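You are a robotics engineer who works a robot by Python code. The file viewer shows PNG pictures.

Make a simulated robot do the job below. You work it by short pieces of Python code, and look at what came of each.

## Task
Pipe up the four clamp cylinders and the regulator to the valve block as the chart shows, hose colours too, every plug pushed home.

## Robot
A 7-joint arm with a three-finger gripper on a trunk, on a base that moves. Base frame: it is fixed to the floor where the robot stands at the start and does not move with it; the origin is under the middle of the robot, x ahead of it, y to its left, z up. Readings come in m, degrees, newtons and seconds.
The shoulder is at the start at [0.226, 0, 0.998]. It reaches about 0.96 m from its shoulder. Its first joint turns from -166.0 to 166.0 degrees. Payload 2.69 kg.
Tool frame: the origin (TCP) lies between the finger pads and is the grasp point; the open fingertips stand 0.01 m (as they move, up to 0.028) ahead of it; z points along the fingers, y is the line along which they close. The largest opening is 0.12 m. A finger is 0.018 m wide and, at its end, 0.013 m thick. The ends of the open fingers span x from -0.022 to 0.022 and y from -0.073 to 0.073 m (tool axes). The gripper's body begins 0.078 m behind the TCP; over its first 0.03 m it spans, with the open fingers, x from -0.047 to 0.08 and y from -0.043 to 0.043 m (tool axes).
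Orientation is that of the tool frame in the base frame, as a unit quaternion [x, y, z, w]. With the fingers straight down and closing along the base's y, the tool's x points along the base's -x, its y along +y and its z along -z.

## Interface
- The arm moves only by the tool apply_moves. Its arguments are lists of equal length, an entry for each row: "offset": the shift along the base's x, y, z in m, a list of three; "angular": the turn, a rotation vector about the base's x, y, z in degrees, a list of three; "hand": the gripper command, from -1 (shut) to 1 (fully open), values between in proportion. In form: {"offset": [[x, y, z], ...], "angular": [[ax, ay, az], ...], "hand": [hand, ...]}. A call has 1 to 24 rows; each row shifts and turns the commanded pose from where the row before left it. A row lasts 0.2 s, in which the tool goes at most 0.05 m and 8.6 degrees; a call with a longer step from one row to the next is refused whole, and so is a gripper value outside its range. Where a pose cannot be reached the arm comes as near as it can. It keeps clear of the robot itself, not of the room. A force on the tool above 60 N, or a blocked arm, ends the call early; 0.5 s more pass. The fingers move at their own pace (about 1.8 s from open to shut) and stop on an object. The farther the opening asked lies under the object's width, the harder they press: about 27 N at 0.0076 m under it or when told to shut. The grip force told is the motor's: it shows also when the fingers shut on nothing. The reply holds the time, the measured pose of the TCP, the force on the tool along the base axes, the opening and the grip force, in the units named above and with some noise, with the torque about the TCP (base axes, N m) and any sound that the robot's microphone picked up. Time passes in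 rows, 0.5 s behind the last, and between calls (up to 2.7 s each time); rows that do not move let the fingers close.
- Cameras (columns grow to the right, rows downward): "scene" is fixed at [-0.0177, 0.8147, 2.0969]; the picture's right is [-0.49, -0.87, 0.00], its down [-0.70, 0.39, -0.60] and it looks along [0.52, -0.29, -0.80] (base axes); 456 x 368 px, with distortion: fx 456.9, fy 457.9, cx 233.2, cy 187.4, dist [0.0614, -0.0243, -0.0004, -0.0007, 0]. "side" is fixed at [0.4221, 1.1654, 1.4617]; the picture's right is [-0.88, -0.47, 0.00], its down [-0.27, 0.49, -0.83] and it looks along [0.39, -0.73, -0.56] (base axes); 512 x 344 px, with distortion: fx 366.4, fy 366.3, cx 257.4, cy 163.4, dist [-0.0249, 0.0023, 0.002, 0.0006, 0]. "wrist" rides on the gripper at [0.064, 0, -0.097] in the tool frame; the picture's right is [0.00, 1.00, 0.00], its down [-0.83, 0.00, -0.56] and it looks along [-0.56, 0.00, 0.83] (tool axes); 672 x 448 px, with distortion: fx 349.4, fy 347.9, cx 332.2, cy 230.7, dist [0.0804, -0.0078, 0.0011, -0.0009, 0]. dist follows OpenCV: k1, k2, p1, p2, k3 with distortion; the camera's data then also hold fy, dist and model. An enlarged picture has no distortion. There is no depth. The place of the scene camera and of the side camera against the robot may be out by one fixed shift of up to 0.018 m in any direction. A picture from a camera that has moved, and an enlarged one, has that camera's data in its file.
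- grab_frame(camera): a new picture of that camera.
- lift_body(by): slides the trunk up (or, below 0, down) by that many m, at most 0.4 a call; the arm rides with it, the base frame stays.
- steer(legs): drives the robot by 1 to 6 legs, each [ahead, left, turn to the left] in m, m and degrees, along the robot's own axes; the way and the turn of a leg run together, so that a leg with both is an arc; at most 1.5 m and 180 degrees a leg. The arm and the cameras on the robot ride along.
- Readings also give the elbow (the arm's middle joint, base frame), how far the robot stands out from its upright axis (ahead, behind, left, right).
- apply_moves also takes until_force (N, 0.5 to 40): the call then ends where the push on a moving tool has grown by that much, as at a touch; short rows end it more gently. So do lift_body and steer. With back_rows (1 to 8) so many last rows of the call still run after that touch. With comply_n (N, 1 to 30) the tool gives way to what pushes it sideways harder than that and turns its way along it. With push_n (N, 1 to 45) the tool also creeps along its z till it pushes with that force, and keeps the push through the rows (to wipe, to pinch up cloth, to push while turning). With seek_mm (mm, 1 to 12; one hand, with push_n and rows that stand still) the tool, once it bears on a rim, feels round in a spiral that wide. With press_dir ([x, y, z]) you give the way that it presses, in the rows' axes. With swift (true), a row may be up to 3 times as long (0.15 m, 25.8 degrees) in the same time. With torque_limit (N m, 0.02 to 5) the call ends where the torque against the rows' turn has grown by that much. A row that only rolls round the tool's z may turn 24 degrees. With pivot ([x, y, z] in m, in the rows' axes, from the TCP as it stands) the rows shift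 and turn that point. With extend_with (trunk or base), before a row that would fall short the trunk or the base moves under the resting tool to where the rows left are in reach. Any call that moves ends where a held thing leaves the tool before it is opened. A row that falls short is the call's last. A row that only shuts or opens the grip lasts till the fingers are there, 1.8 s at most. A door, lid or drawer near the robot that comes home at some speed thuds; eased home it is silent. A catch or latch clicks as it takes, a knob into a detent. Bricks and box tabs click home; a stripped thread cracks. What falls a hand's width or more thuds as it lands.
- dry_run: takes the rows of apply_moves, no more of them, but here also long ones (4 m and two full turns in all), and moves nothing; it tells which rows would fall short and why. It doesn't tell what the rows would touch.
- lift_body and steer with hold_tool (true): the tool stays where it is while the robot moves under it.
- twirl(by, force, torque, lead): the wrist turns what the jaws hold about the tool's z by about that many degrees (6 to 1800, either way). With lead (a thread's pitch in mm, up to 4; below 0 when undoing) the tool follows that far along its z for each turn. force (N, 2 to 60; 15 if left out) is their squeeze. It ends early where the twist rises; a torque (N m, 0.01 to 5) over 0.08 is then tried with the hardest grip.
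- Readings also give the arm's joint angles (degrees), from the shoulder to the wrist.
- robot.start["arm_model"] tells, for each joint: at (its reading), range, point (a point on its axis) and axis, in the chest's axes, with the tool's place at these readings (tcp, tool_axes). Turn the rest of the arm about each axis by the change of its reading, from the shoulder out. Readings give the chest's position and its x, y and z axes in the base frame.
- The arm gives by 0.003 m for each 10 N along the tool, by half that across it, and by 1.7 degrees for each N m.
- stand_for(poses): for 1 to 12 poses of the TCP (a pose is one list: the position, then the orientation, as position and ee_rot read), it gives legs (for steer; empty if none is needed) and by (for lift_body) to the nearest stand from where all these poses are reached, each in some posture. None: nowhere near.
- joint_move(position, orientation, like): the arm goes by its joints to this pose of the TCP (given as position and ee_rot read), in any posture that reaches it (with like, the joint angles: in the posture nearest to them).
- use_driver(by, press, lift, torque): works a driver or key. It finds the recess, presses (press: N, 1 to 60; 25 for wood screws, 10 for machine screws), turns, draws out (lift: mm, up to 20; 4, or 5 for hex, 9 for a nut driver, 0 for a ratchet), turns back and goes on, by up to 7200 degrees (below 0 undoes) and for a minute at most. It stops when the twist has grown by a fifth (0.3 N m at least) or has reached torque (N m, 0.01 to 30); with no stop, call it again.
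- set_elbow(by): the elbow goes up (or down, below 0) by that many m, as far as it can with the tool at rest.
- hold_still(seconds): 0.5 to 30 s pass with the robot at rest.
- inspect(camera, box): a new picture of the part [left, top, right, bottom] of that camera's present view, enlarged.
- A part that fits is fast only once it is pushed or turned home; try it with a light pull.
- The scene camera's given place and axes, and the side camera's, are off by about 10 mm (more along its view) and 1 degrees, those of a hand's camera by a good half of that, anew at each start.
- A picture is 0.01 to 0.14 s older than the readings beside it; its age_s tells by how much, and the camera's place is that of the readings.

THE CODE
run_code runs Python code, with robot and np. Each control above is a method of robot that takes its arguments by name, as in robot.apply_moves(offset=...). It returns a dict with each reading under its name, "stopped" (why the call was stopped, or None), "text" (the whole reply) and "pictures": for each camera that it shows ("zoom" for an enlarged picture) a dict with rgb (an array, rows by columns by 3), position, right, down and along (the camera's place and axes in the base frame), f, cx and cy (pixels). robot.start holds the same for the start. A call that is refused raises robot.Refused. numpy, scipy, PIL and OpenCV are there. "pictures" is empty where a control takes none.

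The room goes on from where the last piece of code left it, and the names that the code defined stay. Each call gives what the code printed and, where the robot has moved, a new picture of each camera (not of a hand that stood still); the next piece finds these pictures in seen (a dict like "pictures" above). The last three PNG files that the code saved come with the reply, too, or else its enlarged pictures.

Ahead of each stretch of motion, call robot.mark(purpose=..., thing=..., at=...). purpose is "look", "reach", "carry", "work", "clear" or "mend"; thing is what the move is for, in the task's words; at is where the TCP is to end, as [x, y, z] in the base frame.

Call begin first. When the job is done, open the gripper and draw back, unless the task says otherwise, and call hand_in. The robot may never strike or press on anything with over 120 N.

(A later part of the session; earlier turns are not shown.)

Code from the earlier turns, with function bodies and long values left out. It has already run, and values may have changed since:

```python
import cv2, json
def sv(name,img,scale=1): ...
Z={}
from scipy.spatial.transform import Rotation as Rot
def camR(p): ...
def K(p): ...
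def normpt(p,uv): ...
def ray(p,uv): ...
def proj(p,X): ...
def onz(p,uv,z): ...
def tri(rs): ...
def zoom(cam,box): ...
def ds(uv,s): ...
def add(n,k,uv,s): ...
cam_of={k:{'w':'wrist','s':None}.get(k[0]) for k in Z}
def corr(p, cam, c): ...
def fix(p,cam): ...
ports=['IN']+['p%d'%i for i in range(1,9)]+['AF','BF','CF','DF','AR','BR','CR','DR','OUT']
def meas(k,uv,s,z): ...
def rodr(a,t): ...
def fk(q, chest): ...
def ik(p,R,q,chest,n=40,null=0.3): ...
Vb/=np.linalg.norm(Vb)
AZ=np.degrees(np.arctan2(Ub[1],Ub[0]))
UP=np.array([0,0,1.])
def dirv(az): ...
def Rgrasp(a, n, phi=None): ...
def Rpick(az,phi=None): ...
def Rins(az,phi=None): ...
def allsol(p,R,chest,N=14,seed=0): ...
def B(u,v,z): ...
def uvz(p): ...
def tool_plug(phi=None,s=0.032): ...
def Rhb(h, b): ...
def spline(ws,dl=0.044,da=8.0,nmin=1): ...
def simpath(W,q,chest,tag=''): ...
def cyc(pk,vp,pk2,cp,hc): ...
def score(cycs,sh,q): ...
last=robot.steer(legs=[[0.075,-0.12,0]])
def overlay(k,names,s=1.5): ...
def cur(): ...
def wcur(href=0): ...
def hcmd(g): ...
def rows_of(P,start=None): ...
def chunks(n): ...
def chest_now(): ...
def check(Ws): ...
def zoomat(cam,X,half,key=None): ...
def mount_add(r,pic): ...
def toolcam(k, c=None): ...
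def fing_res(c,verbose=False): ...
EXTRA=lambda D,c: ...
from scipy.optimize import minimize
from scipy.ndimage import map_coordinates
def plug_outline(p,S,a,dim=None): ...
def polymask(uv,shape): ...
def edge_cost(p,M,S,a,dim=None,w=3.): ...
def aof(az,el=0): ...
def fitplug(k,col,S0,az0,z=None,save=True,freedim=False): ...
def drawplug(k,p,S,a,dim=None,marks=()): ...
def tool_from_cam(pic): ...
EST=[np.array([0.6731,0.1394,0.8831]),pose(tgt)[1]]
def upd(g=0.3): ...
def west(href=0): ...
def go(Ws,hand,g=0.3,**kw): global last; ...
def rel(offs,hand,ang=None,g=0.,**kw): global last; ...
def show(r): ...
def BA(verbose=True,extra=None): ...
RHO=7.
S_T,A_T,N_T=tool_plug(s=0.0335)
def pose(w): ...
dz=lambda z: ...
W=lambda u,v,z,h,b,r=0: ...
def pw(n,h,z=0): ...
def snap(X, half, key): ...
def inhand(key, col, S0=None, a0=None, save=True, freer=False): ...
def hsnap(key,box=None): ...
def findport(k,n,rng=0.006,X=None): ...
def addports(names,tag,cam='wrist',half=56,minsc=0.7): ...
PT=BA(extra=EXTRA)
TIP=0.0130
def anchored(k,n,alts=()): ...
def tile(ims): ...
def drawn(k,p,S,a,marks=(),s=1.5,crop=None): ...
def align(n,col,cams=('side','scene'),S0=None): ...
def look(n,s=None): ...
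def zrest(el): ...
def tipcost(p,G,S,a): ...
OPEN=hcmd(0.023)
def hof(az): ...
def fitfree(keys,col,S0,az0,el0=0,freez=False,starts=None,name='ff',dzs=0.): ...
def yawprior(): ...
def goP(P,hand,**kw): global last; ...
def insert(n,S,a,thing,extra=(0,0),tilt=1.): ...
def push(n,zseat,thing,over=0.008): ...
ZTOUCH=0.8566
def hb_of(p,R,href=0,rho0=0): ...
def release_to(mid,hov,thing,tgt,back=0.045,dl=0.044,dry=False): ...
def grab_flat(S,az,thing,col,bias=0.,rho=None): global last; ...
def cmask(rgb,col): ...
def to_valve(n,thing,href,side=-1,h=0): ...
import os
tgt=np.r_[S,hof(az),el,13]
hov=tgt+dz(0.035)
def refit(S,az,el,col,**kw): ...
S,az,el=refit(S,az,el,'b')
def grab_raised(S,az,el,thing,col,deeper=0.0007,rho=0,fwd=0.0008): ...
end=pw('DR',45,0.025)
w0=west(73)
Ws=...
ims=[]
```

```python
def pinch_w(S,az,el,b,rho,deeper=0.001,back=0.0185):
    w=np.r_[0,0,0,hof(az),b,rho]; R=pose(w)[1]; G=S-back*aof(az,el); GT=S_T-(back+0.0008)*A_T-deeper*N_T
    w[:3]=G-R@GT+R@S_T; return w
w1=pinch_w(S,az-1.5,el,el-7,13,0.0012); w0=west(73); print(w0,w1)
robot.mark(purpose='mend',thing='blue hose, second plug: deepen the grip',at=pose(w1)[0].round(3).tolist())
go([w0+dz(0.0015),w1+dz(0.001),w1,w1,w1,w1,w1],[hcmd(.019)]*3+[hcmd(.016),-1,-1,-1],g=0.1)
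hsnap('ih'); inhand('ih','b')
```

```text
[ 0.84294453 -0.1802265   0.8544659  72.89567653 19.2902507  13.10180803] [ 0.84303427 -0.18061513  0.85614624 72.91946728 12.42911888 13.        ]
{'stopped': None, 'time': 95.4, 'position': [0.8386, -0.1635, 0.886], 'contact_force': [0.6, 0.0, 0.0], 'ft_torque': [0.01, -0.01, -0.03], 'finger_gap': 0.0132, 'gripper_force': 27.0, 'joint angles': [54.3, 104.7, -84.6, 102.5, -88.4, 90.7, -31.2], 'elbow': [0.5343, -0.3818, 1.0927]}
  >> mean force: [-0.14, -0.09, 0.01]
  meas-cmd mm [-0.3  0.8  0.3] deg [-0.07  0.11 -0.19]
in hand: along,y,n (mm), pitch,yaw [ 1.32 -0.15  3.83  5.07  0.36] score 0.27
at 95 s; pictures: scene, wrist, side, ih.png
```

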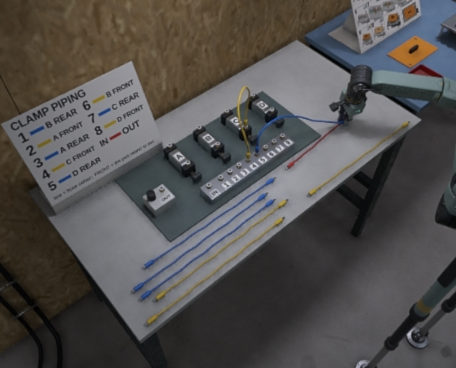

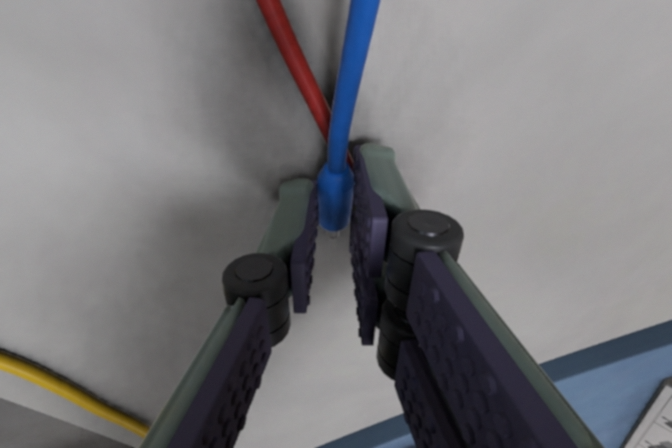

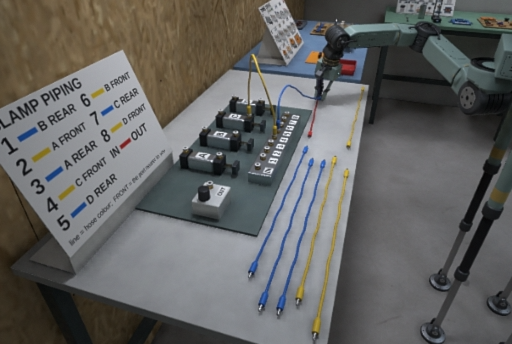

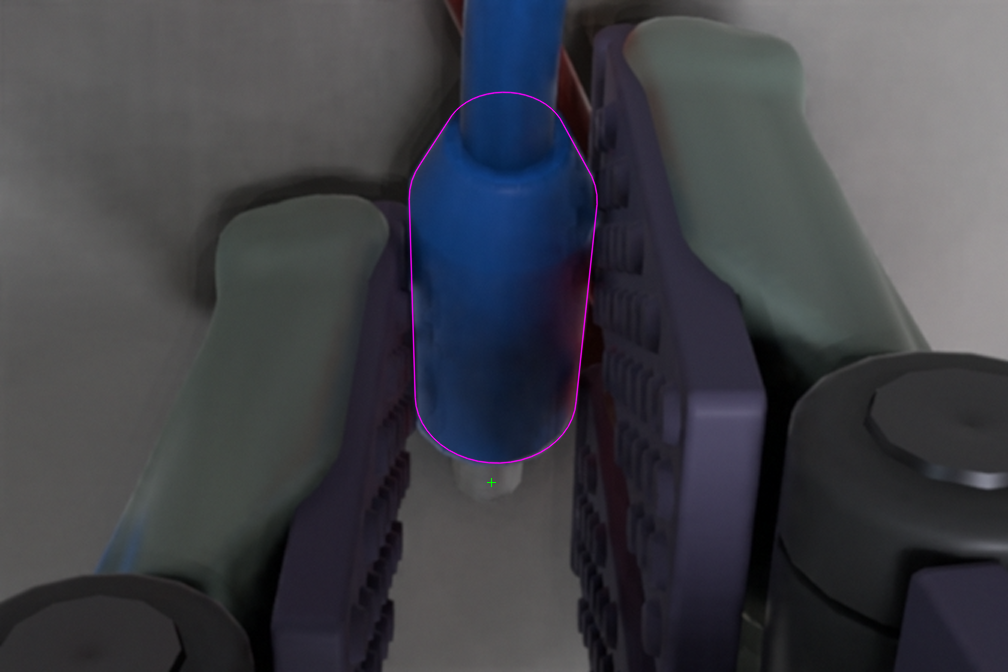

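```python
def pw2(n,h,z,pitch=0,dn=0,da=0):
    w=np.r_[PT[n]+[0,0,z],h,90-pitch,0]; w[:3]-=pose(w)[1]@(dn*N_T+da*A_T); return w
end=pw2('DR',45,0.025,7,0.0012,-0.0008); w0=west(73)
robot.mark(purpose='carry',thing='blue hose, plug to D rear',at=pose(end-dz(.025))[0].round(3).tolist())
Ws=spline([w0,w0+[0,0,.035,0,2,-2],W(0.08,-0.52,0.975,60,56,4),W(0.195,-0.415,0.972,47,80),end+dz(0.008),end],dl=0.035,da=7.8); Ws=np.r_[[w0+dz(.005)],Ws]; check(Ws)
if go(Ws,-1): Sg,ag=align('DR','b',S0=[-.8,0,1.2,7,0])
```

```text
model 14 err 0.0000 q [ 26.  84. -67.  58. -75.  50. -35.] minmarg [110.  18.  63.  45.  76.  20. 131.] elbow zmin 0.98 maxstep 7.0
dry: every row is in reach
{'stopped': None, 'time': 98.7, 'position': [1.0785, 0.066, 0.9651], 'contact_force': [-0.2, -0.5, -0.9], 'ft_torque': [-0.03, -0.02, -0.01], 'finger_gap': 0.0132, 'gripper_force': 27.4, 'joint angles': [26.0, 84.6, -67.3, 58.0, -74.1, 49.8, -35.3], 'elbow': [0.6374, -0.2511, 0.9782]}
  meas-cmd mm [-0.6  0.9 -0.1] deg [0.14 0.26 0.03]
  anchor al_wrist DR shift mm [-0.8  0.4 -0.1] sc 0.82
  anchor al_side DF shift mm [ 0.2  0.1 -0. ] sc 1.22
  anchor al_scene DF shift mm [-0.2  0.  -0.2] sc 1.58
in hand along,y,n mm / pitch,yaw [-0.71 -0.99  2.01  6.18  2.15] scores [np.float64(0.25), np.float64(0.27), np.float64(0.23)]
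tip - hole: n -0.8 y -2.7 z 11.7 mm; lean n -0.8 y -2.2 deg
at 99 s; pictures: scene, wrist, side, al.png
```

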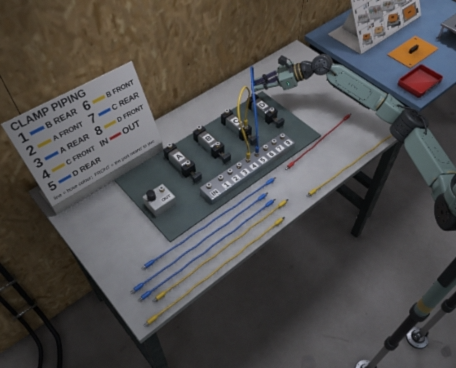

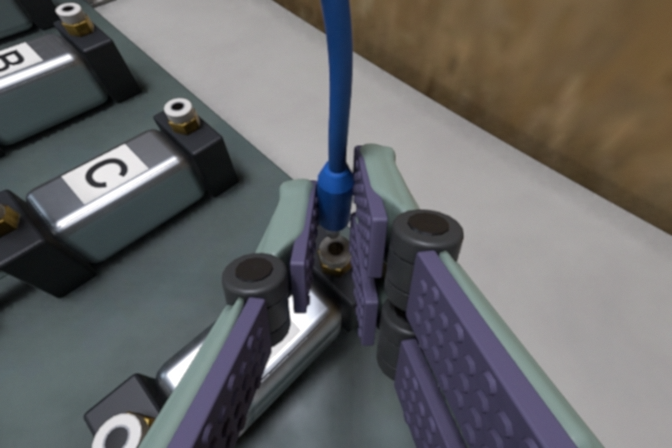

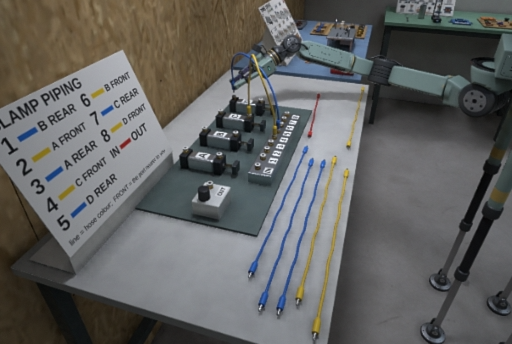

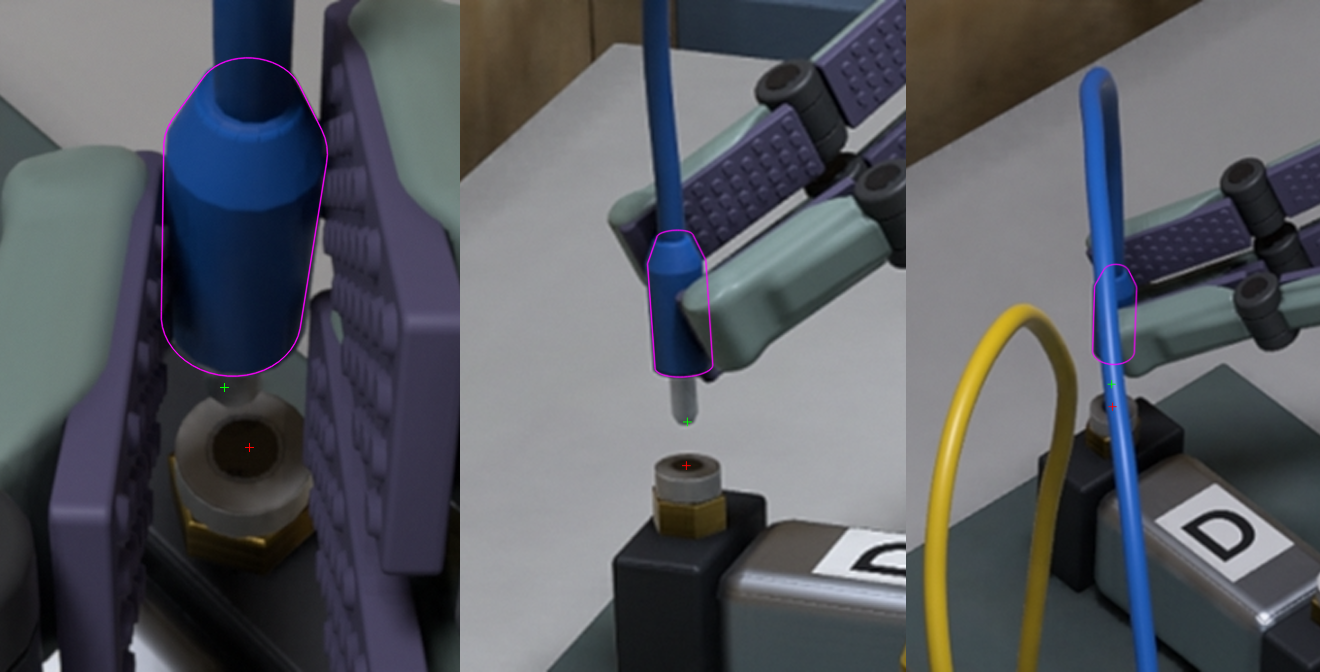

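```python
ok=insert('DR',Sg,ag,'blue hose plug',extra=(0.0,-1.7),tilt=0.)
```

```text
{'stopped': None, 'time': 100.9, 'position': [1.0798, 0.0644, 0.9471], 'contact_force': [2.6, -0.8, 3.0], 'ft_torque': [0.0, -0.15, -0.11], 'finger_gap': 0.013, 'gripper_force': 26.8, 'joint angles': [26.7, 82.9, -68.0, 59.2, -74.7, 48.3, -35.9], 'elbow': [0.6355, -0.2491, 0.9655]}
  to go mm 6.7
{'stopped': None, 'time': 102.8, 'position': [1.079, 0.0647, 0.9385], 'contact_force': [0.1, -0.9, 11.7], 'ft_torque': [0.26, -0.2, -0.01], 'finger_gap': 0.013, 'gripper_force': 27.4, 'joint angles': [26.9, 81.7, -67.9, 59.5, -74.7, 47.4, -37.0], 'elbow': [0.6353, -0.251, 0.9591]}
  >> heard: snap
  meas-cmd mm [-0.4  0.4  6.1]
  to go mm -1.9 SNAP
{'stopped': None, 'time': 103.9, 'position': [1.0794, 0.065, 0.939], 'contact_force': [-1.5, -2.5, -2.5], 'ft_torque': [-0.08, 0.0, 0.01], 'finger_gap': 0.013, 'gripper_force': 27.4, 'joint angles': [26.6, 82.5, -68.1, 58.9, -74.7, 48.4, -36.3], 'elbow': [0.6368, -0.251, 0.9664]}
  >> mean force: [-1.33, -1.94, -2.01]
  meas-cmd mm [ 0.   0.7 -2.7]
at 104 s; pictures: scene, wrist, side, look.png
```

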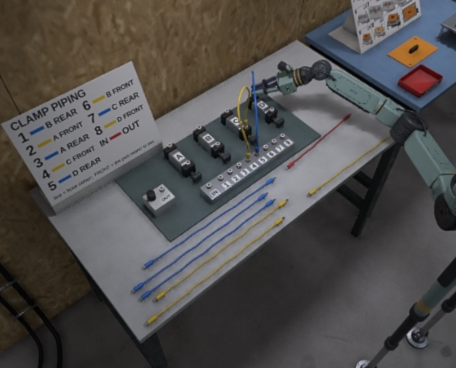

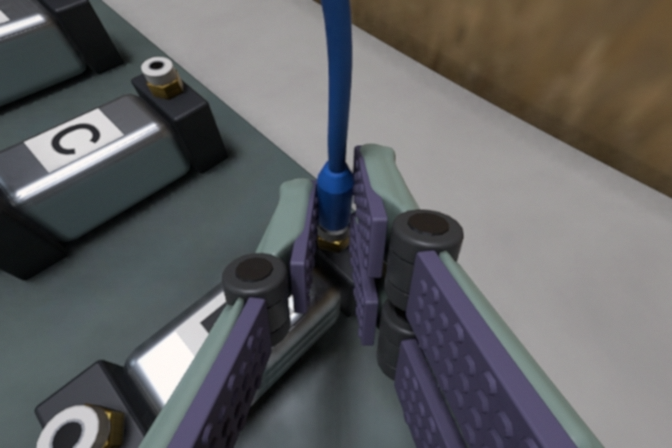

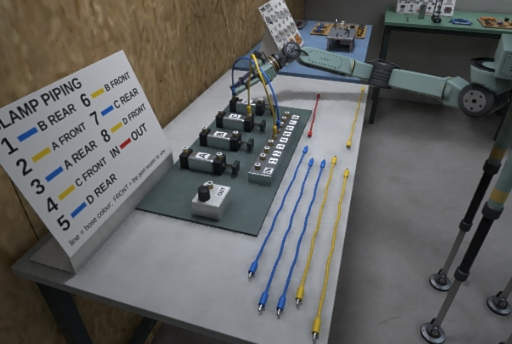

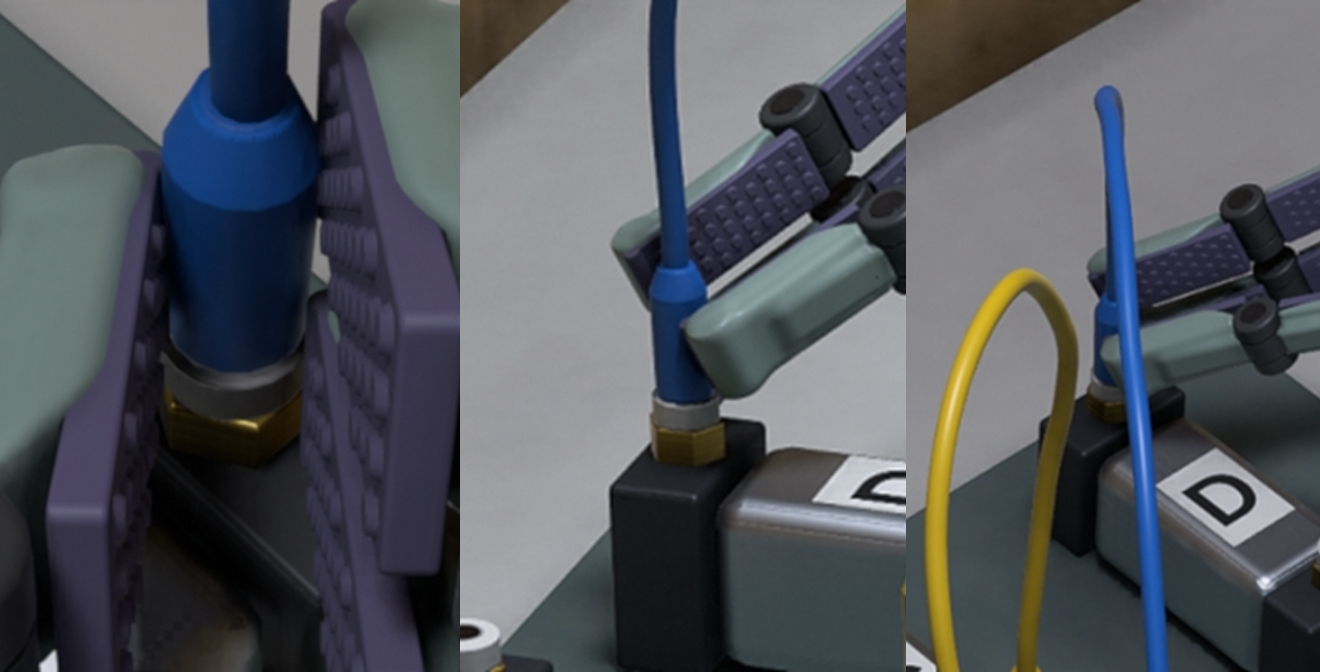

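```python
S=PT['y4i']-TIP*Vb; zoomat('side',S,22,'f_s2'); S,az=fitplug('f_s2','y',S,AZ+90,save=False)
tgt=np.r_[S[:2],ZTOUCH,hof(az),0,RHO]; hov=tgt+dz(0.035)
release_to([W(0.02,-0.46,0.985,0,60,0),W(-0.17,-0.33,0.945,-65,16,4)],hov,'yellow hose, first plug (for port 8)',tgt)
snap(tgt[:3],110,'f_w'); S,az=fitplug('f_w','y',S,az)
```

```text
fit f_s2 [0.6389 0.1419 0.8552] uv [-0.222  -0.2491  0.8552] h -90.8 score 0.53 []
model 23 err 0.0000 q [ 37. 108. -79. 116. -56.  76. 160.] minmarg [114.  10.  68.  31.  62.  11.  12.] elbow zmin 0.96 maxstep 17.0
dry: every row is in reach
{'stopped': None, 'time': 105.0, 'position': [1.0727, 0.0536, 0.9403], 'contact_force': [0.4, -0.5, -1.5], 'ft_torque': [-0.02, 0.03, 0.03], 'finger_gap': 0.0228, 'gripper_force': 0.1, 'joint angles': [28.7, 82.2, -68.4, 61.5, -74.9, 48.5, -35.5], 'elbow': [0.6316, -0.2613, 0.9606]}
  meas-cmd mm [ 0.1 -0.8 -0.4]
{'stopped': None, 'time': 110.1, 'position': [0.6435, 0.1221, 0.9188], 'contact_force': [0.7, 0.6, 0.0], 'ft_torque': [0.02, -0.01, 0.0], 'finger_gap': 0.0228, 'gripper_force': 0.1, 'joint angles': [37.0, 105.3, -77.4, 115.6, -57.9, 78.4, 161.5], 'elbow': [0.5961, -0.3, 1.0978]}
  meas-cmd mm [-2.4  1.1  1.2] deg [ 0.19  0.17 -0.03]
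fit f_w [0.6389 0.1412 0.8552] uv [-0.2221 -0.2498  0.8552] h -91.2 score 0.51 []
at 110 s; pictures: scene, wrist, side, f_w.png
```

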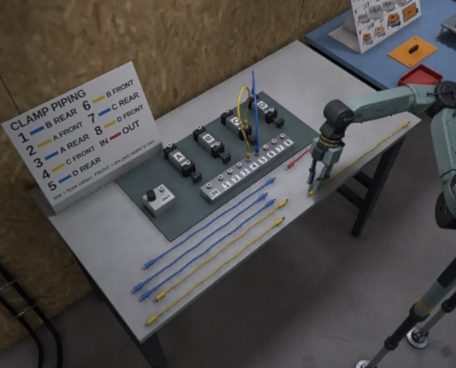

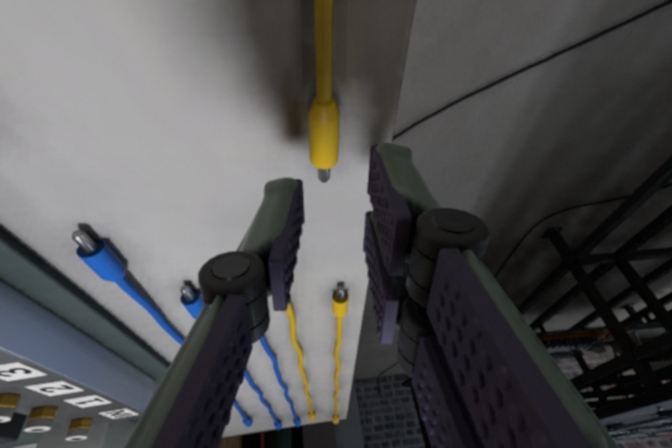

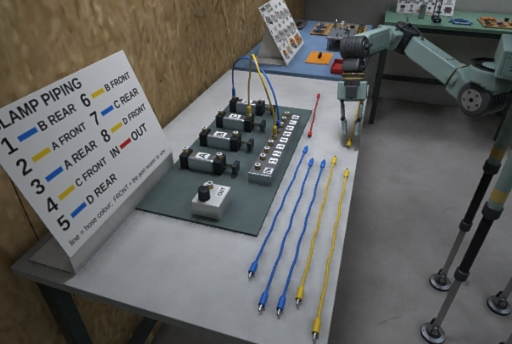

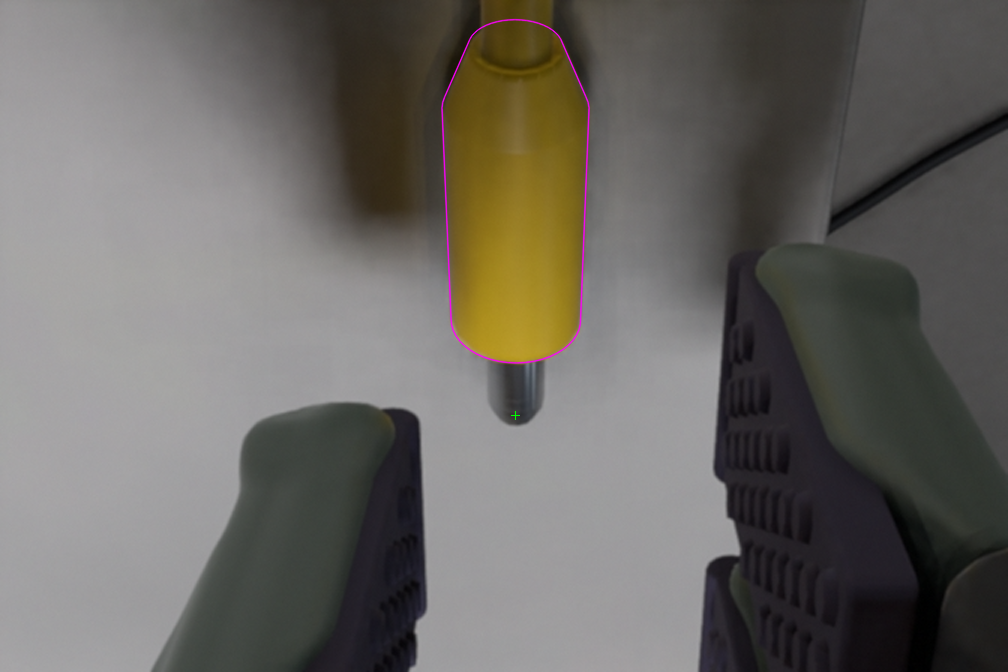

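```python
def tipedges(p,S,a):
    v=S-p['position']; e=np.cross(a,v); e/=np.linalg.norm(e); t=np.linspace(0.0065,0.0108,8)[:,None]
    L=proj(p,S+t*a+0.003*e); Rr=proj(p,S+t*a-0.003*e); n=(L-Rr); n/=np.linalg.norm(n,axis=1)[:,None]; return L,Rr,n
def tipcost(p,G,S,a,w):
    L,Rr,n=tipedges(p,S,a); g=lambda Q: map_coordinates(G,[Q[:,1],Q[:,0]],order=1,mode='nearest')
    return -np.tanh(np.abs(np.r_[g(L+w*n)-g(L-w*n),g(Rr+w*n)-g(Rr-w*n)])/0.25).mean()
def align(n,col,cams=('side','scene'),S0=None):
    Sn=EST[0]+EST[1]@S_T; an=EST[1]@A_T; ny=EST[1][:,1]; nn=EST[1]@N_T
    hsnap('al_wrist',[257,145,415,300]); V=[]
    p,ok=anchored('al_wrist',n); V.append(('al_wrist',p,1.)); Sn=Sn+(p['position']-fix(Z['al_wrist'],'wrist')['position'])
    for c in cams:
        zoomat(c,Sn+[0,0,.004],{'side':30,'scene':34}[c],'al_'+c); near=[m for m in sorted(ports,key=lambda m: np.linalg.norm(PT[m]-PT[n])) if m not in DONE and m!=n][:3]
        p,ok=anchored('al_'+c,n,near); V.append(('al_'+c,p,1.))
    def un(x): return Sn+(x[0]*an+x[1]*ny+x[2]*nn)/1e3,Rot.from_rotvec(np.radians(x[3])*ny+np.radians(x[4])*nn).apply(an)
    M0=[cmask(Z[k]['rgb'],col) for k,_,_ in V]; x0=np.array([-.8,0,.5,0,0] if S0 is None else S0,float); x=x0.copy()
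    G0=[np.log(Z[k]['rgb'].astype(np.float32).mean(2)+15) for k,_,_ in V]
    def prior(x):
        S,a=un(x); yp=((S-0.0185*a)-Sn)@ny*1e3
        return 3e-4*(x[3]-x0[3])**2+0.1*yp**2+2e-3*(x[2]-x0[2])**2
    for sg,w,st,tw in ((.7,1.1,1.5,0.),(.3,.5,.7,.1),(.15,.3,.3,.12)):
        sc=[p['f']/np.linalg.norm(Sn-p['position'])/1e3 for _,p,_ in V]
        Ms=[cv2.GaussianBlur(m,(0,0),max(sg*c,.5)) for m,c in zip(M0,sc)]; Gs=[cv2.GaussianBlur(m,(0,0),max(sg*c,.5)) for m,c in zip(G0,sc)]
        def f(x):
            S,a=un(x); return sum(wt*edge_cost(p,m,S,a,None,max(w*c,1.))+(tw*tipcost(p,g,S,a,max(w*c,1.)) if tw and k!='al_scene' else 0) for (k,p,wt),m,g,c in zip(V,Ms,Gs,sc))+prior(x)
        s=minimize(f,x,method='Nelder-Mead',options=dict(initial_simplex=np.r_[[x],x+np.diag([1,.4,1,1.5,1.5])*st],xatol=.03,fatol=2e-4)); x=s.x
    S,a=un(x); e=S+TIP*a-PT[n]; hn=np.cross(UP,ny); hn/=np.linalg.norm(hn)
    print('in hand along,y,n mm / pitch,yaw',x.round(2),'scores',[round(float(-edge_cost(p,m,S,a,None,max(.3*c,1.))),2) for (k,p,wt),m,c in zip(V,Ms,sc)])
    print('tip - hole: n %.1f y %.1f z %.1f mm; lean n %.1f y %.1f deg'%(e@hn*1e3,e@ny*1e3,e[2]*1e3,np.degrees(a@hn),np.degrees(a@(ny-ny[2]*UP))))
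    sv('al.png',tile([drawn(k,p,S,a,[PT[n]],1.5 if k=='al_wrist' else 2,crop=230) for k,p,_ in V]))
    return S,a
DONE={'p4','CF','p5','DR'}
if grab_flat(S,az,'yellow hose, first plug (for port 8)','y'):
    if to_valve('p8','yellow hose, plug',-90): Sg,ag=align('p8','y')
```

```text
{'stopped': None, 'time': 111.1, 'position': [0.6455, 0.1216, 0.8862], 'contact_force': [0.6, -0.1, -0.2], 'ft_torque': [-0.02, -0.01, -0.01], 'finger_gap': 0.0228, 'gripper_force': 0.0, 'joint angles': [37.0, 103.7, -81.2, 117.3, -61.1, 75.3, 161.8], 'elbow': [0.6028, -0.3025, 1.0868]}
  meas-cmd mm [-0.1  0.5 -0.4] deg [ 0.16  0.07 -0.04]
{'stopped': None, 'time': 114.7, 'position': [0.6467, 0.1206, 0.8821], 'contact_force': [-0.6, 0.4, 1.4], 'ft_torque': [-0.06, 0.05, -0.01], 'finger_gap': 0.0127, 'gripper_force': 27.4, 'joint angles': [37.0, 103.6, -81.7, 117.4, -61.4, 75.1, 161.7], 'elbow': [0.6002, -0.3019, 1.0891]}
  >> mean force: [-1.1, 0.05, 2.32] | a touch in row 7; it went on from row 10
  touch height vs expected mm -0.5
in hand: along,y,n (mm), pitch,yaw [ 1.77 -0.06  2.43  2.01  0.06] score 0.41
model 19 err 0.0000 q [  38.  104.  -92.  129. -153.   77.   96.] minmarg [126.   6.  55.  18.  11.   8.  11.] elbow zmin 1.08 maxstep 10.0
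dry: every row is in reach
{'stopped': None, 'time': 119.0, 'position': [0.8488, 0.0929, 0.9504], 'contact_force': [-0.2, 0.0, 0.0], 'ft_torque': [0.04, 0.01, 0.01], 'finger_gap': 0.0133, 'gripper_force': 26.2, 'joint angles': [37.7, 104.5, -92.0, 129.4, -152.9, 77.0, 96.7], 'elbow': [0.5959, -0.3043, 1.0877]}
  meas-cmd mm [1.2 0.3 1. ] deg [-0.22 -0.3   0.  ]
  anchor al_wrist p8 shift mm [-0.1  0.3 -0. ] sc 1.21
  anchor al_side p8 shift mm [0.4 0.1 0. ] sc 1.29
  anchor al_scene p8 shift mm [-0.2  0.4 -0.4] sc 1.43
in hand along,y,n mm / pitch,yaw [-0.66  0.3   0.69  0.25 -1.2 ] scores [0.36, 0.28, 0.13]
tip - hole: n 1.2 y 0.3 z 13.0 mm; lean n 0.3 y 1.3 deg
at 119 s; pictures: scene, wrist, side, ih.png, al.png
```

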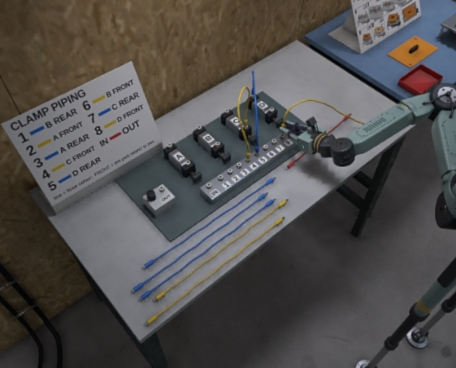

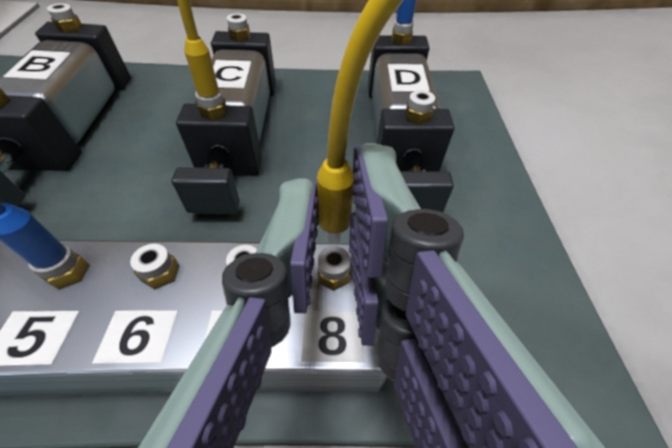

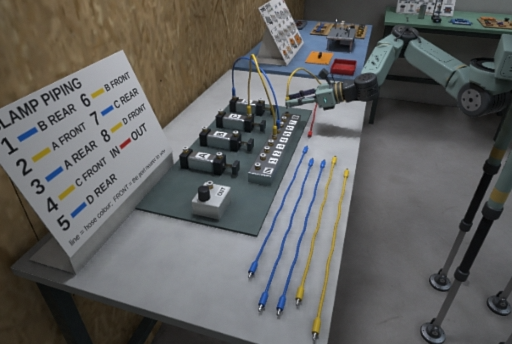

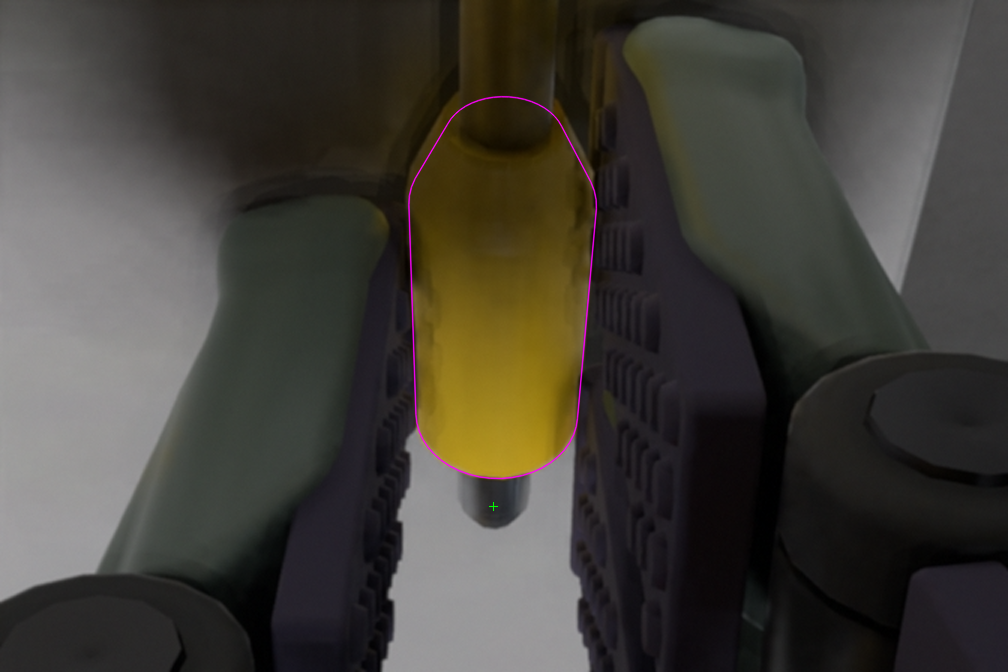

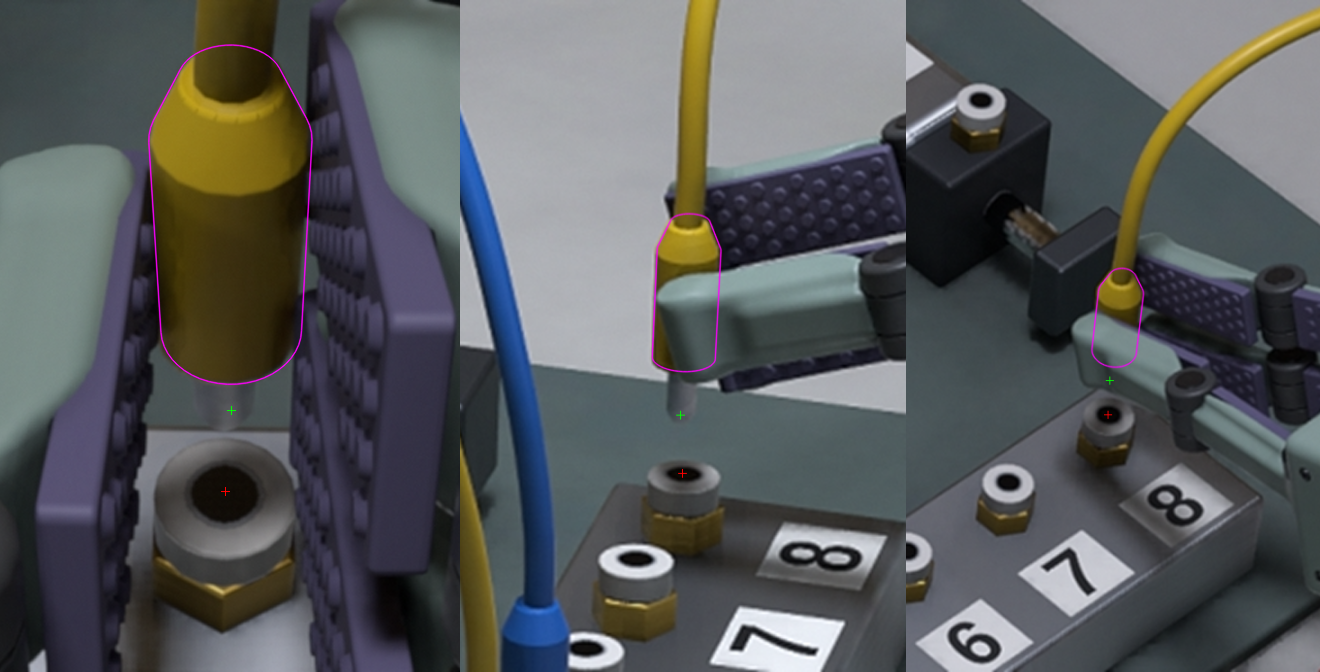

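```python
ok=insert('p8',Sg,ag,'yellow hose plug',extra=(0.2,0.6),tilt=0.); DONE.add('p8')
zoomat('side',B(-.15,-.62,.88),60,'f_s'); sv('f_s.png',Z['f_s']['rgb'],2); zoomat('scene',B(-.15,-.62,.86),60,'f_c'); sv('f_c.png',Z['f_c']['rgb'],2); os.utime('look.png')
```

```text
{'stopped': None, 'time': 121.3, 'position': [0.8468, 0.0916, 0.9297], 'contact_force': [0.0, -0.4, 4.7], 'ft_torque': [0.07, -0.15, 0.0], 'finger_gap': 0.0125, 'gripper_force': 26.8, 'joint angles': [37.2, 102.8, -95.0, 129.8, -156.6, 77.5, 98.4], 'elbow': [0.602, -0.3034, 1.074]}
  to go mm 6.0
{'stopped': None, 'time': 123.2, 'position': [0.8473, 0.0922, 0.9234], 'contact_force': [0.4, 1.5, 15.2], 'ft_torque': [0.09, -0.32, 0.08], 'finger_gap': 0.013, 'gripper_force': 26.4, 'joint angles': [37.1, 101.7, -96.3, 130.0, -159.1, 77.8, 99.0], 'elbow': [0.6016, -0.3061, 1.0667]}
  >> heard: snap
  meas-cmd mm [ 0.3 -0.   7.7]
  to go mm -0.3 SNAP
{'stopped': None, 'time': 124.3, 'position': [0.8478, 0.0918, 0.9241], 'contact_force': [0.6, 0.2, -5.5], 'ft_torque': [0.04, 0.1, 0.02], 'finger_gap': 0.0128, 'gripper_force': 27.1, 'joint angles': [37.1, 102.2, -95.1, 129.8, -156.4, 77.6, 98.0], 'elbow': [0.6023, -0.3037, 1.0706]}
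  >> mean force: [0.17, 0.7, -4.27]
  meas-cmd mm [ 0.8 -0.4 -2.5]
at 124 s; pictures: scene, wrist, side, f_s.png, f_c.png, look.png
```

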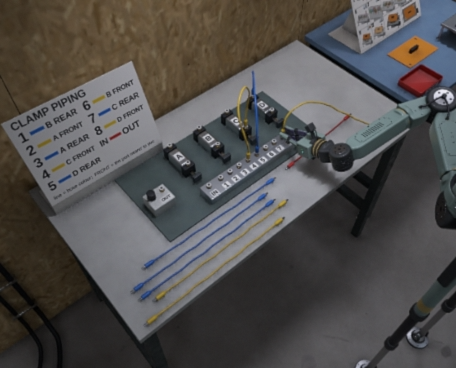

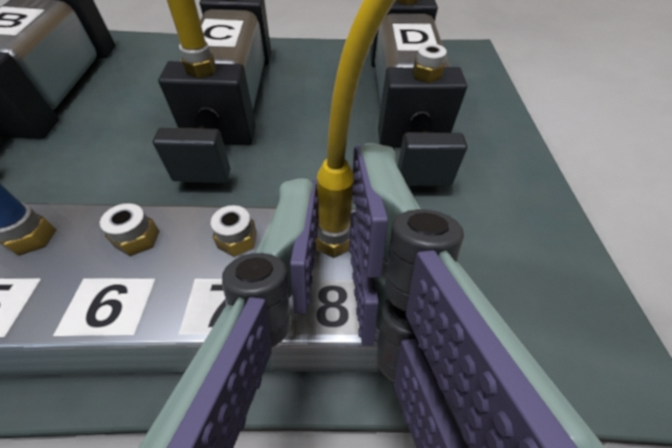

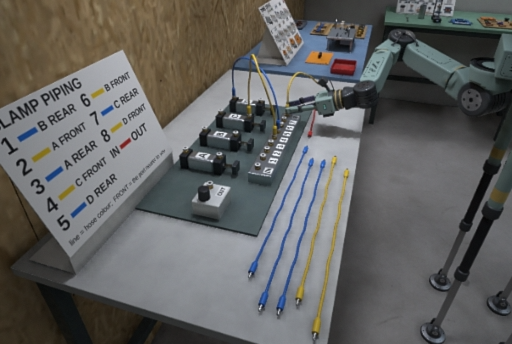

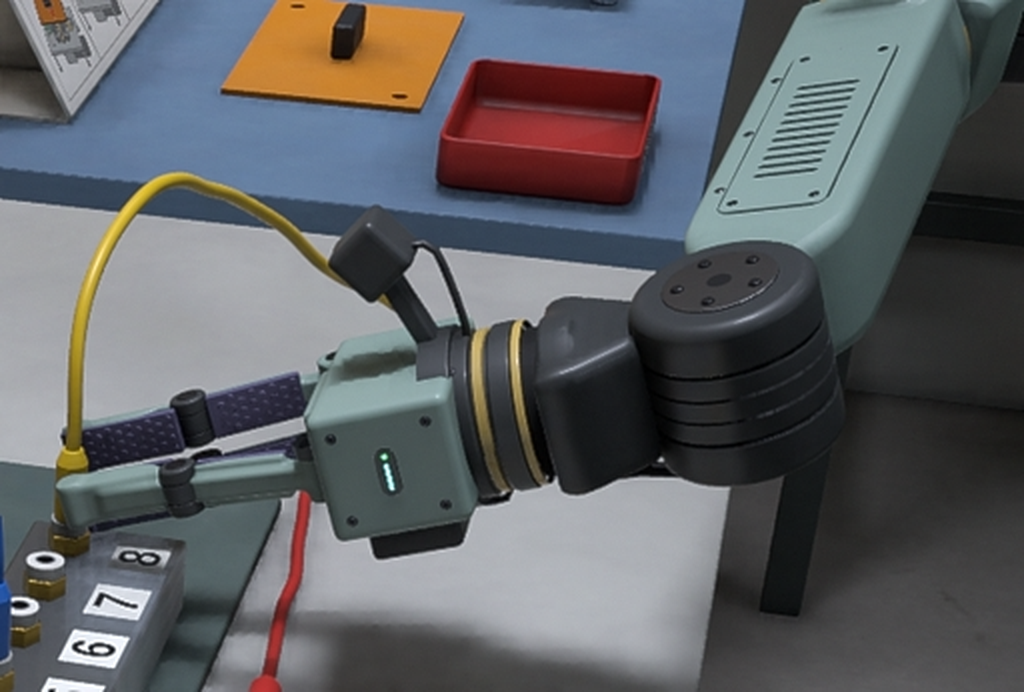

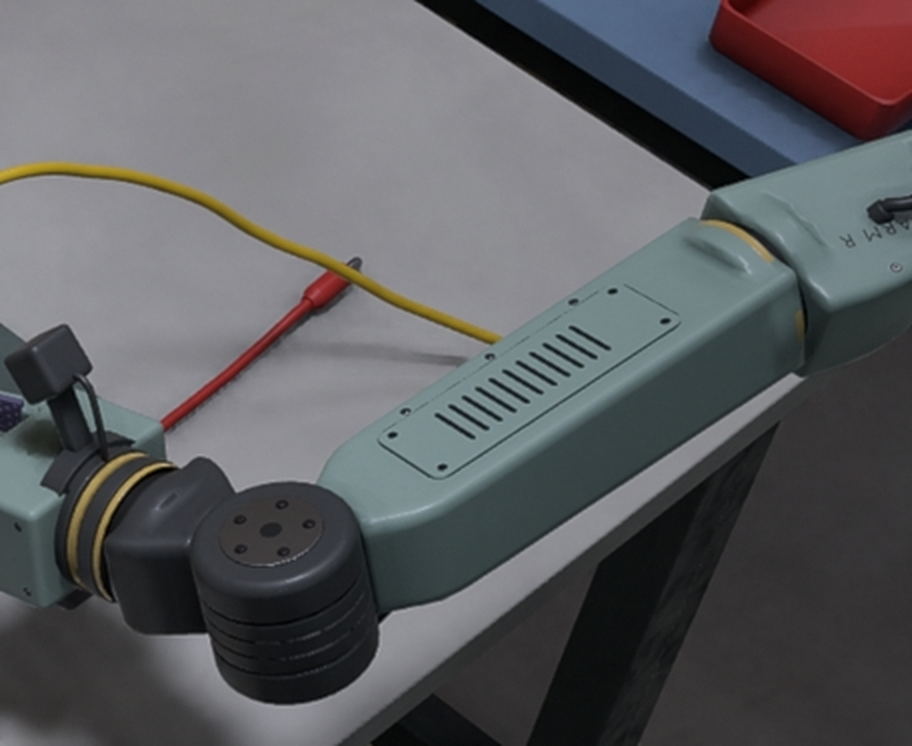

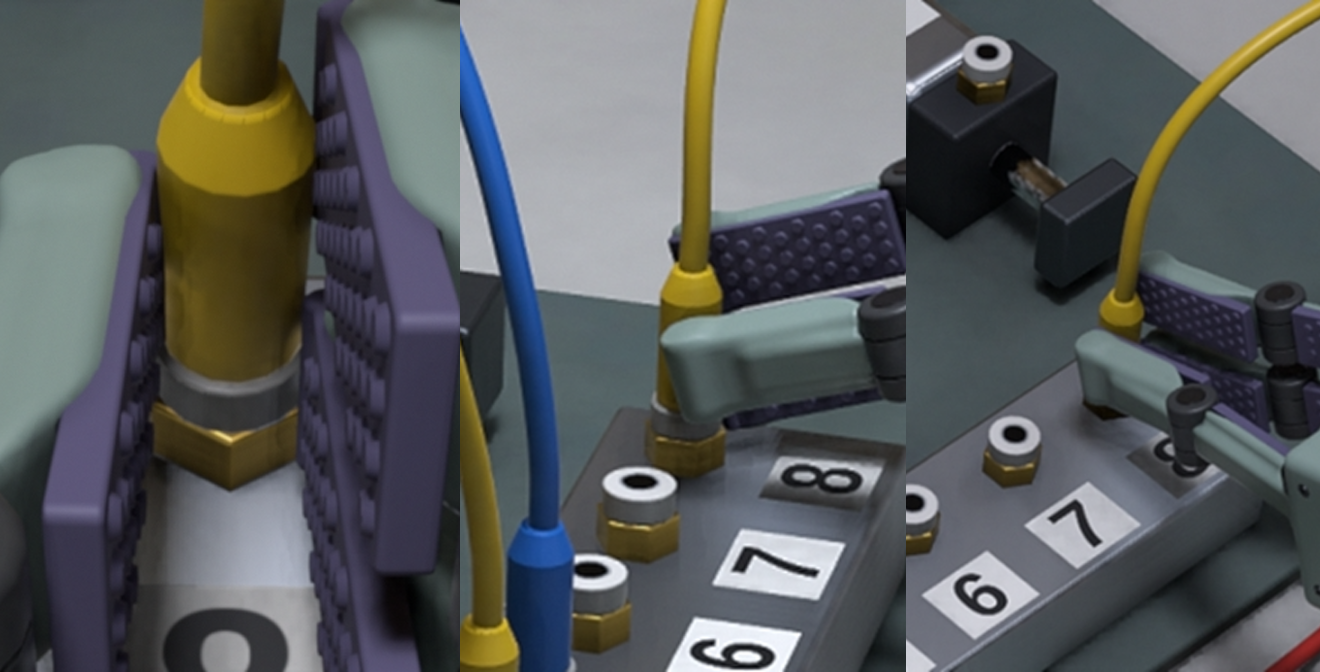

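```python
X=meas('f_c',(497,340),2,0.873); d=X-PT['p8']; d[2]=0; print(np.linalg.norm(d)); d/=np.linalg.norm(d); S=PT['p8']+0.398*d; S[2]=zrest(19); az=np.degrees(np.arctan2(d[1],d[0]))-2; el=19; print(uvz(S),hof(az))
tgt=np.r_[S,hof(az),el,0]; hov=tgt+dz(0.037)
release_to([W(-0.16,-0.5,0.95,32,55,0)],hov,'yellow hose, second plug (for D front)',tgt)
def coarse(col,S,az,el,key='f_w'):
    # grid search for the plug in the wrist picture
    p=fix(Z[key],cam_of[key]); M=cmask(Z[key]['rgb'],col); c=p['f']/np.linalg.norm(S-p['position'])/1e3; Mb=cv2.GaussianBlur(M,(0,0),1.3*c); best=[]
    for da in (-10,0,10):
        for i in np.arange(-24,25,3):
            for j in np.arange(-24,25,3):
                X=S+(i*dirv(az)+j*dirv(az+90))/1e3; best.append((edge_cost(p,Mb,X,aof(az+da,el),None,2.2*c),i,j,da))
    s,i,j,da=min(best); print('coarse',round(s,2),i,j,da); return S+(i*dirv(az)+j*dirv(az+90))/1e3,az+da
snap(S,150,'f_w'); S,az=coarse('y',S,az,el); S,az,el=refit(S,az,el,'y')
```

```text
0.33898375012952764
[-0.178  -0.6927  0.8552] 61.459299769731814
model 14 err 0.0000 q [ 71. 106. -79.  99. -73.  98. -41.] minmarg [87. 18. 55.  2. 10. 17. 72.] elbow zmin 1.07 maxstep 17.0
dry: every row is in reach
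{'stopped': None, 'time': 125.3, 'position': [0.8355, 0.0898, 0.9257], 'contact_force': [-0.4, -0.2, 0.5], 'ft_torque': [0.01, 0.02, 0.04], 'finger_gap': 0.0229, 'gripper_force': 0.1, 'joint angles': [37.8, 103.0, -95.0, 132.0, -156.4, 78.8, 99.6], 'elbow': [0.6005, -0.3056, 1.0757]}
  meas-cmd mm [ 0.2 -0.2  0.1]
{'stopped': None, 'time': 128.6, 'position': [0.7686, -0.2741, 0.9244], 'contact_force': [-1.1, -0.5, -0.4], 'ft_torque': [0.04, 0.01, 0.0], 'finger_gap': 0.0229, 'gripper_force': 0.0, 'joint angles': [71.0, 107.7, -80.7, 99.3, -70.6, 95.6, -41.3], 'elbow': [0.4439, -0.4328, 1.112]}
  meas-cmd mm [-0.5  0.   0.4] deg [ 0.48 -0.07 -0.1 ]
coarse -0.57 -15 -12 -10
plug [ 0.757  -0.2671  0.8553] uvz [-0.1828 -0.673   0.8553] h 46.1 el 19.4 above rest 0.0 mm shifts [-2.   1.3 -1.5 -1.4] scores [0.44, 0.45, 0.45]
at 129 s; pictures: scene, wrist, side, ff.png
```

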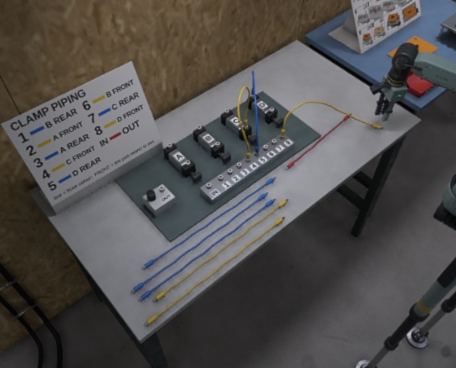

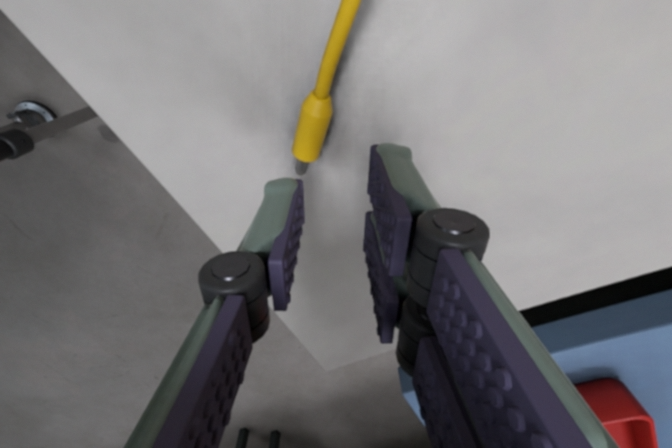

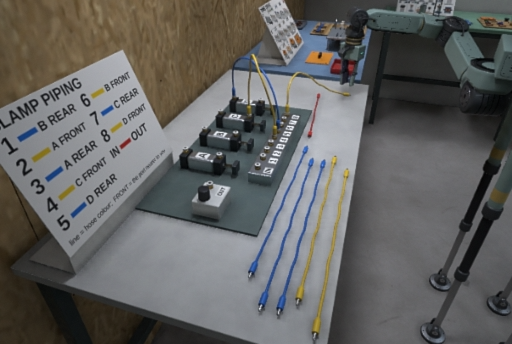

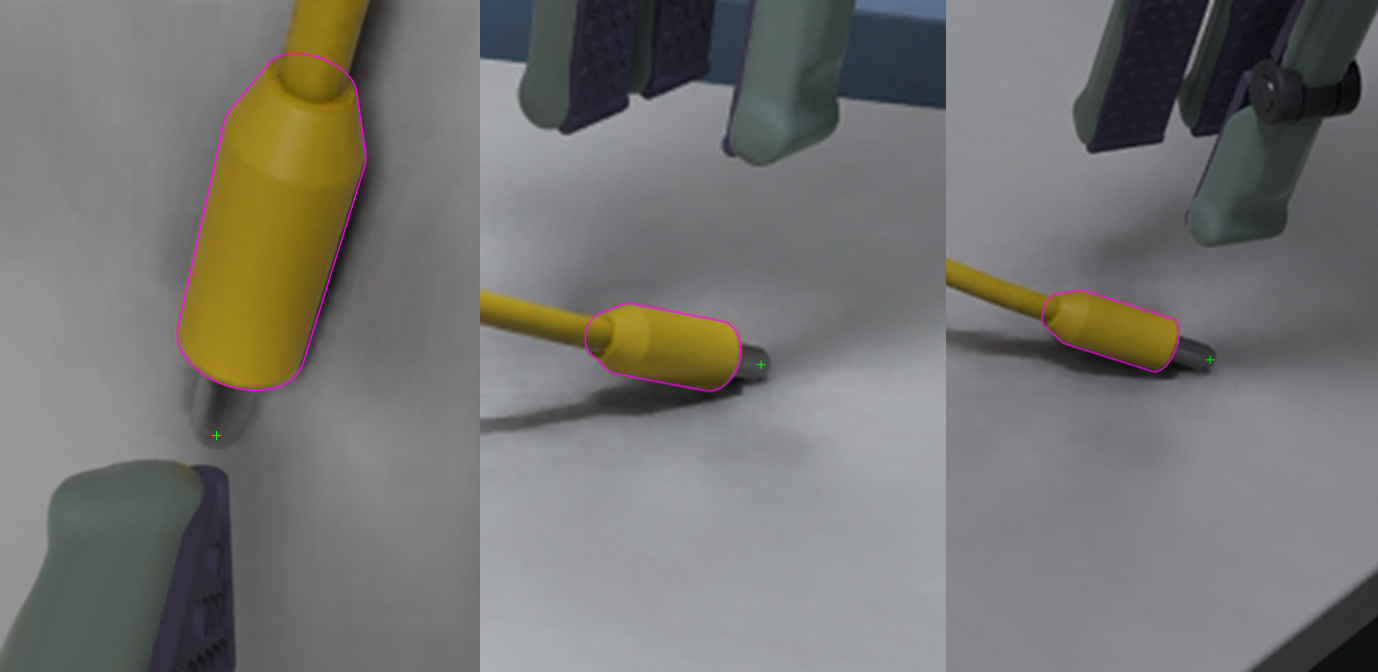

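```python
def grab_raised(S,az,el,thing,col,pitch=5,rho=0,deeper=0.001):
    tgt=pinch_w(S,az,el,el-pitch,rho,deeper); w0=west(tgt[3]); tgt[3]=(tgt[3]-w0[3]+180)%360-180+w0[3]
    robot.mark(purpose='reach',thing=thing,at=pose(tgt)[0].round(3).tolist())
    A=list(spline([w0,tgt+dz(0.02),tgt+dz(0.007)],dl=0.018,da=7.5)); Ws=A+[tgt+dz(.001)]+[tgt]*5
    ok=go(Ws,[OPEN]*(len(A)+2)+[hcmd(.017),-1,-1,-1])
    global INH; INH=[-.8,0,-deeper*1e3+19.3*np.sin(np.radians(pitch)),pitch,0]
    hsnap('ih'); inhand('ih',col); return ok and abs(last['contact_force'][2])<2.2 and 0.0122<last['finger_gap']<0.0142
ok=grab_raised(S,az,el,'yellow hose, second plug (for D front)','y'); print(ok,INH)
def to_cyl(n,h,mids,thing,href,dry=False,dl=0.035):
    end=pw2(n,h,0.025,INH[3],INH[2]/1e3,INH[0]/1e3); w0=west(href)
    Ws=spline([w0,w0+[0,0,.035,0,2,-w0[5]*.15]]+list(mids)+[end+dz(0.008),end],dl=dl,da=7.8); Ws=np.r_[[w0+dz(.005)],Ws]; check(Ws)
    if dry: return Ws
    robot.mark(purpose='carry',thing=thing+' to '+n,at=pose(end-dz(.025))[0].round(3).tolist())
    return go(Ws,-1)
MID=[W(-0.02,-0.55,0.975,42,58),W(0.095,-0.41,0.97,37,82)]
_=to_cyl('DF',35,MID,'yellow hose, plug',46,dry=True)
```

```text
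{'stopped': None, 'time': 131.5, 'position': [0.7651, -0.2558, 0.8887], 'contact_force': [0.3, -0.5, 0.2], 'ft_torque': [0.01, 0.01, -0.01], 'finger_gap': 0.0131, 'gripper_force': 26.8, 'joint angles': [67.8, 109.0, -86.7, 102.6, -72.6, 93.3, -21.9], 'elbow': [0.4619, -0.4192, 1.1155]}
  >> mean force: [-0.12, 0.03, -0.13]
  meas-cmd mm [ 0.7 -0.1  2.3] deg [-0.25 -0.01  0.11]
in hand: along,y,n (mm), pitch,yaw [ 0.91 -0.4   2.25  3.81  0.85] score 0.41
True [-0.8, 0, np.float64(0.6821058350298026), 5, 0]
model 15 err 0.0000 q [  46.   84.  -76.   97. -101.   39.    7.] minmarg [ 95.  15.  61.  45.  63.  19. 149.] elbow zmin 0.97 maxstep 7.0
dry: every row is in reach
at 132 s; pictures: scene, wrist, side, ih.png
```

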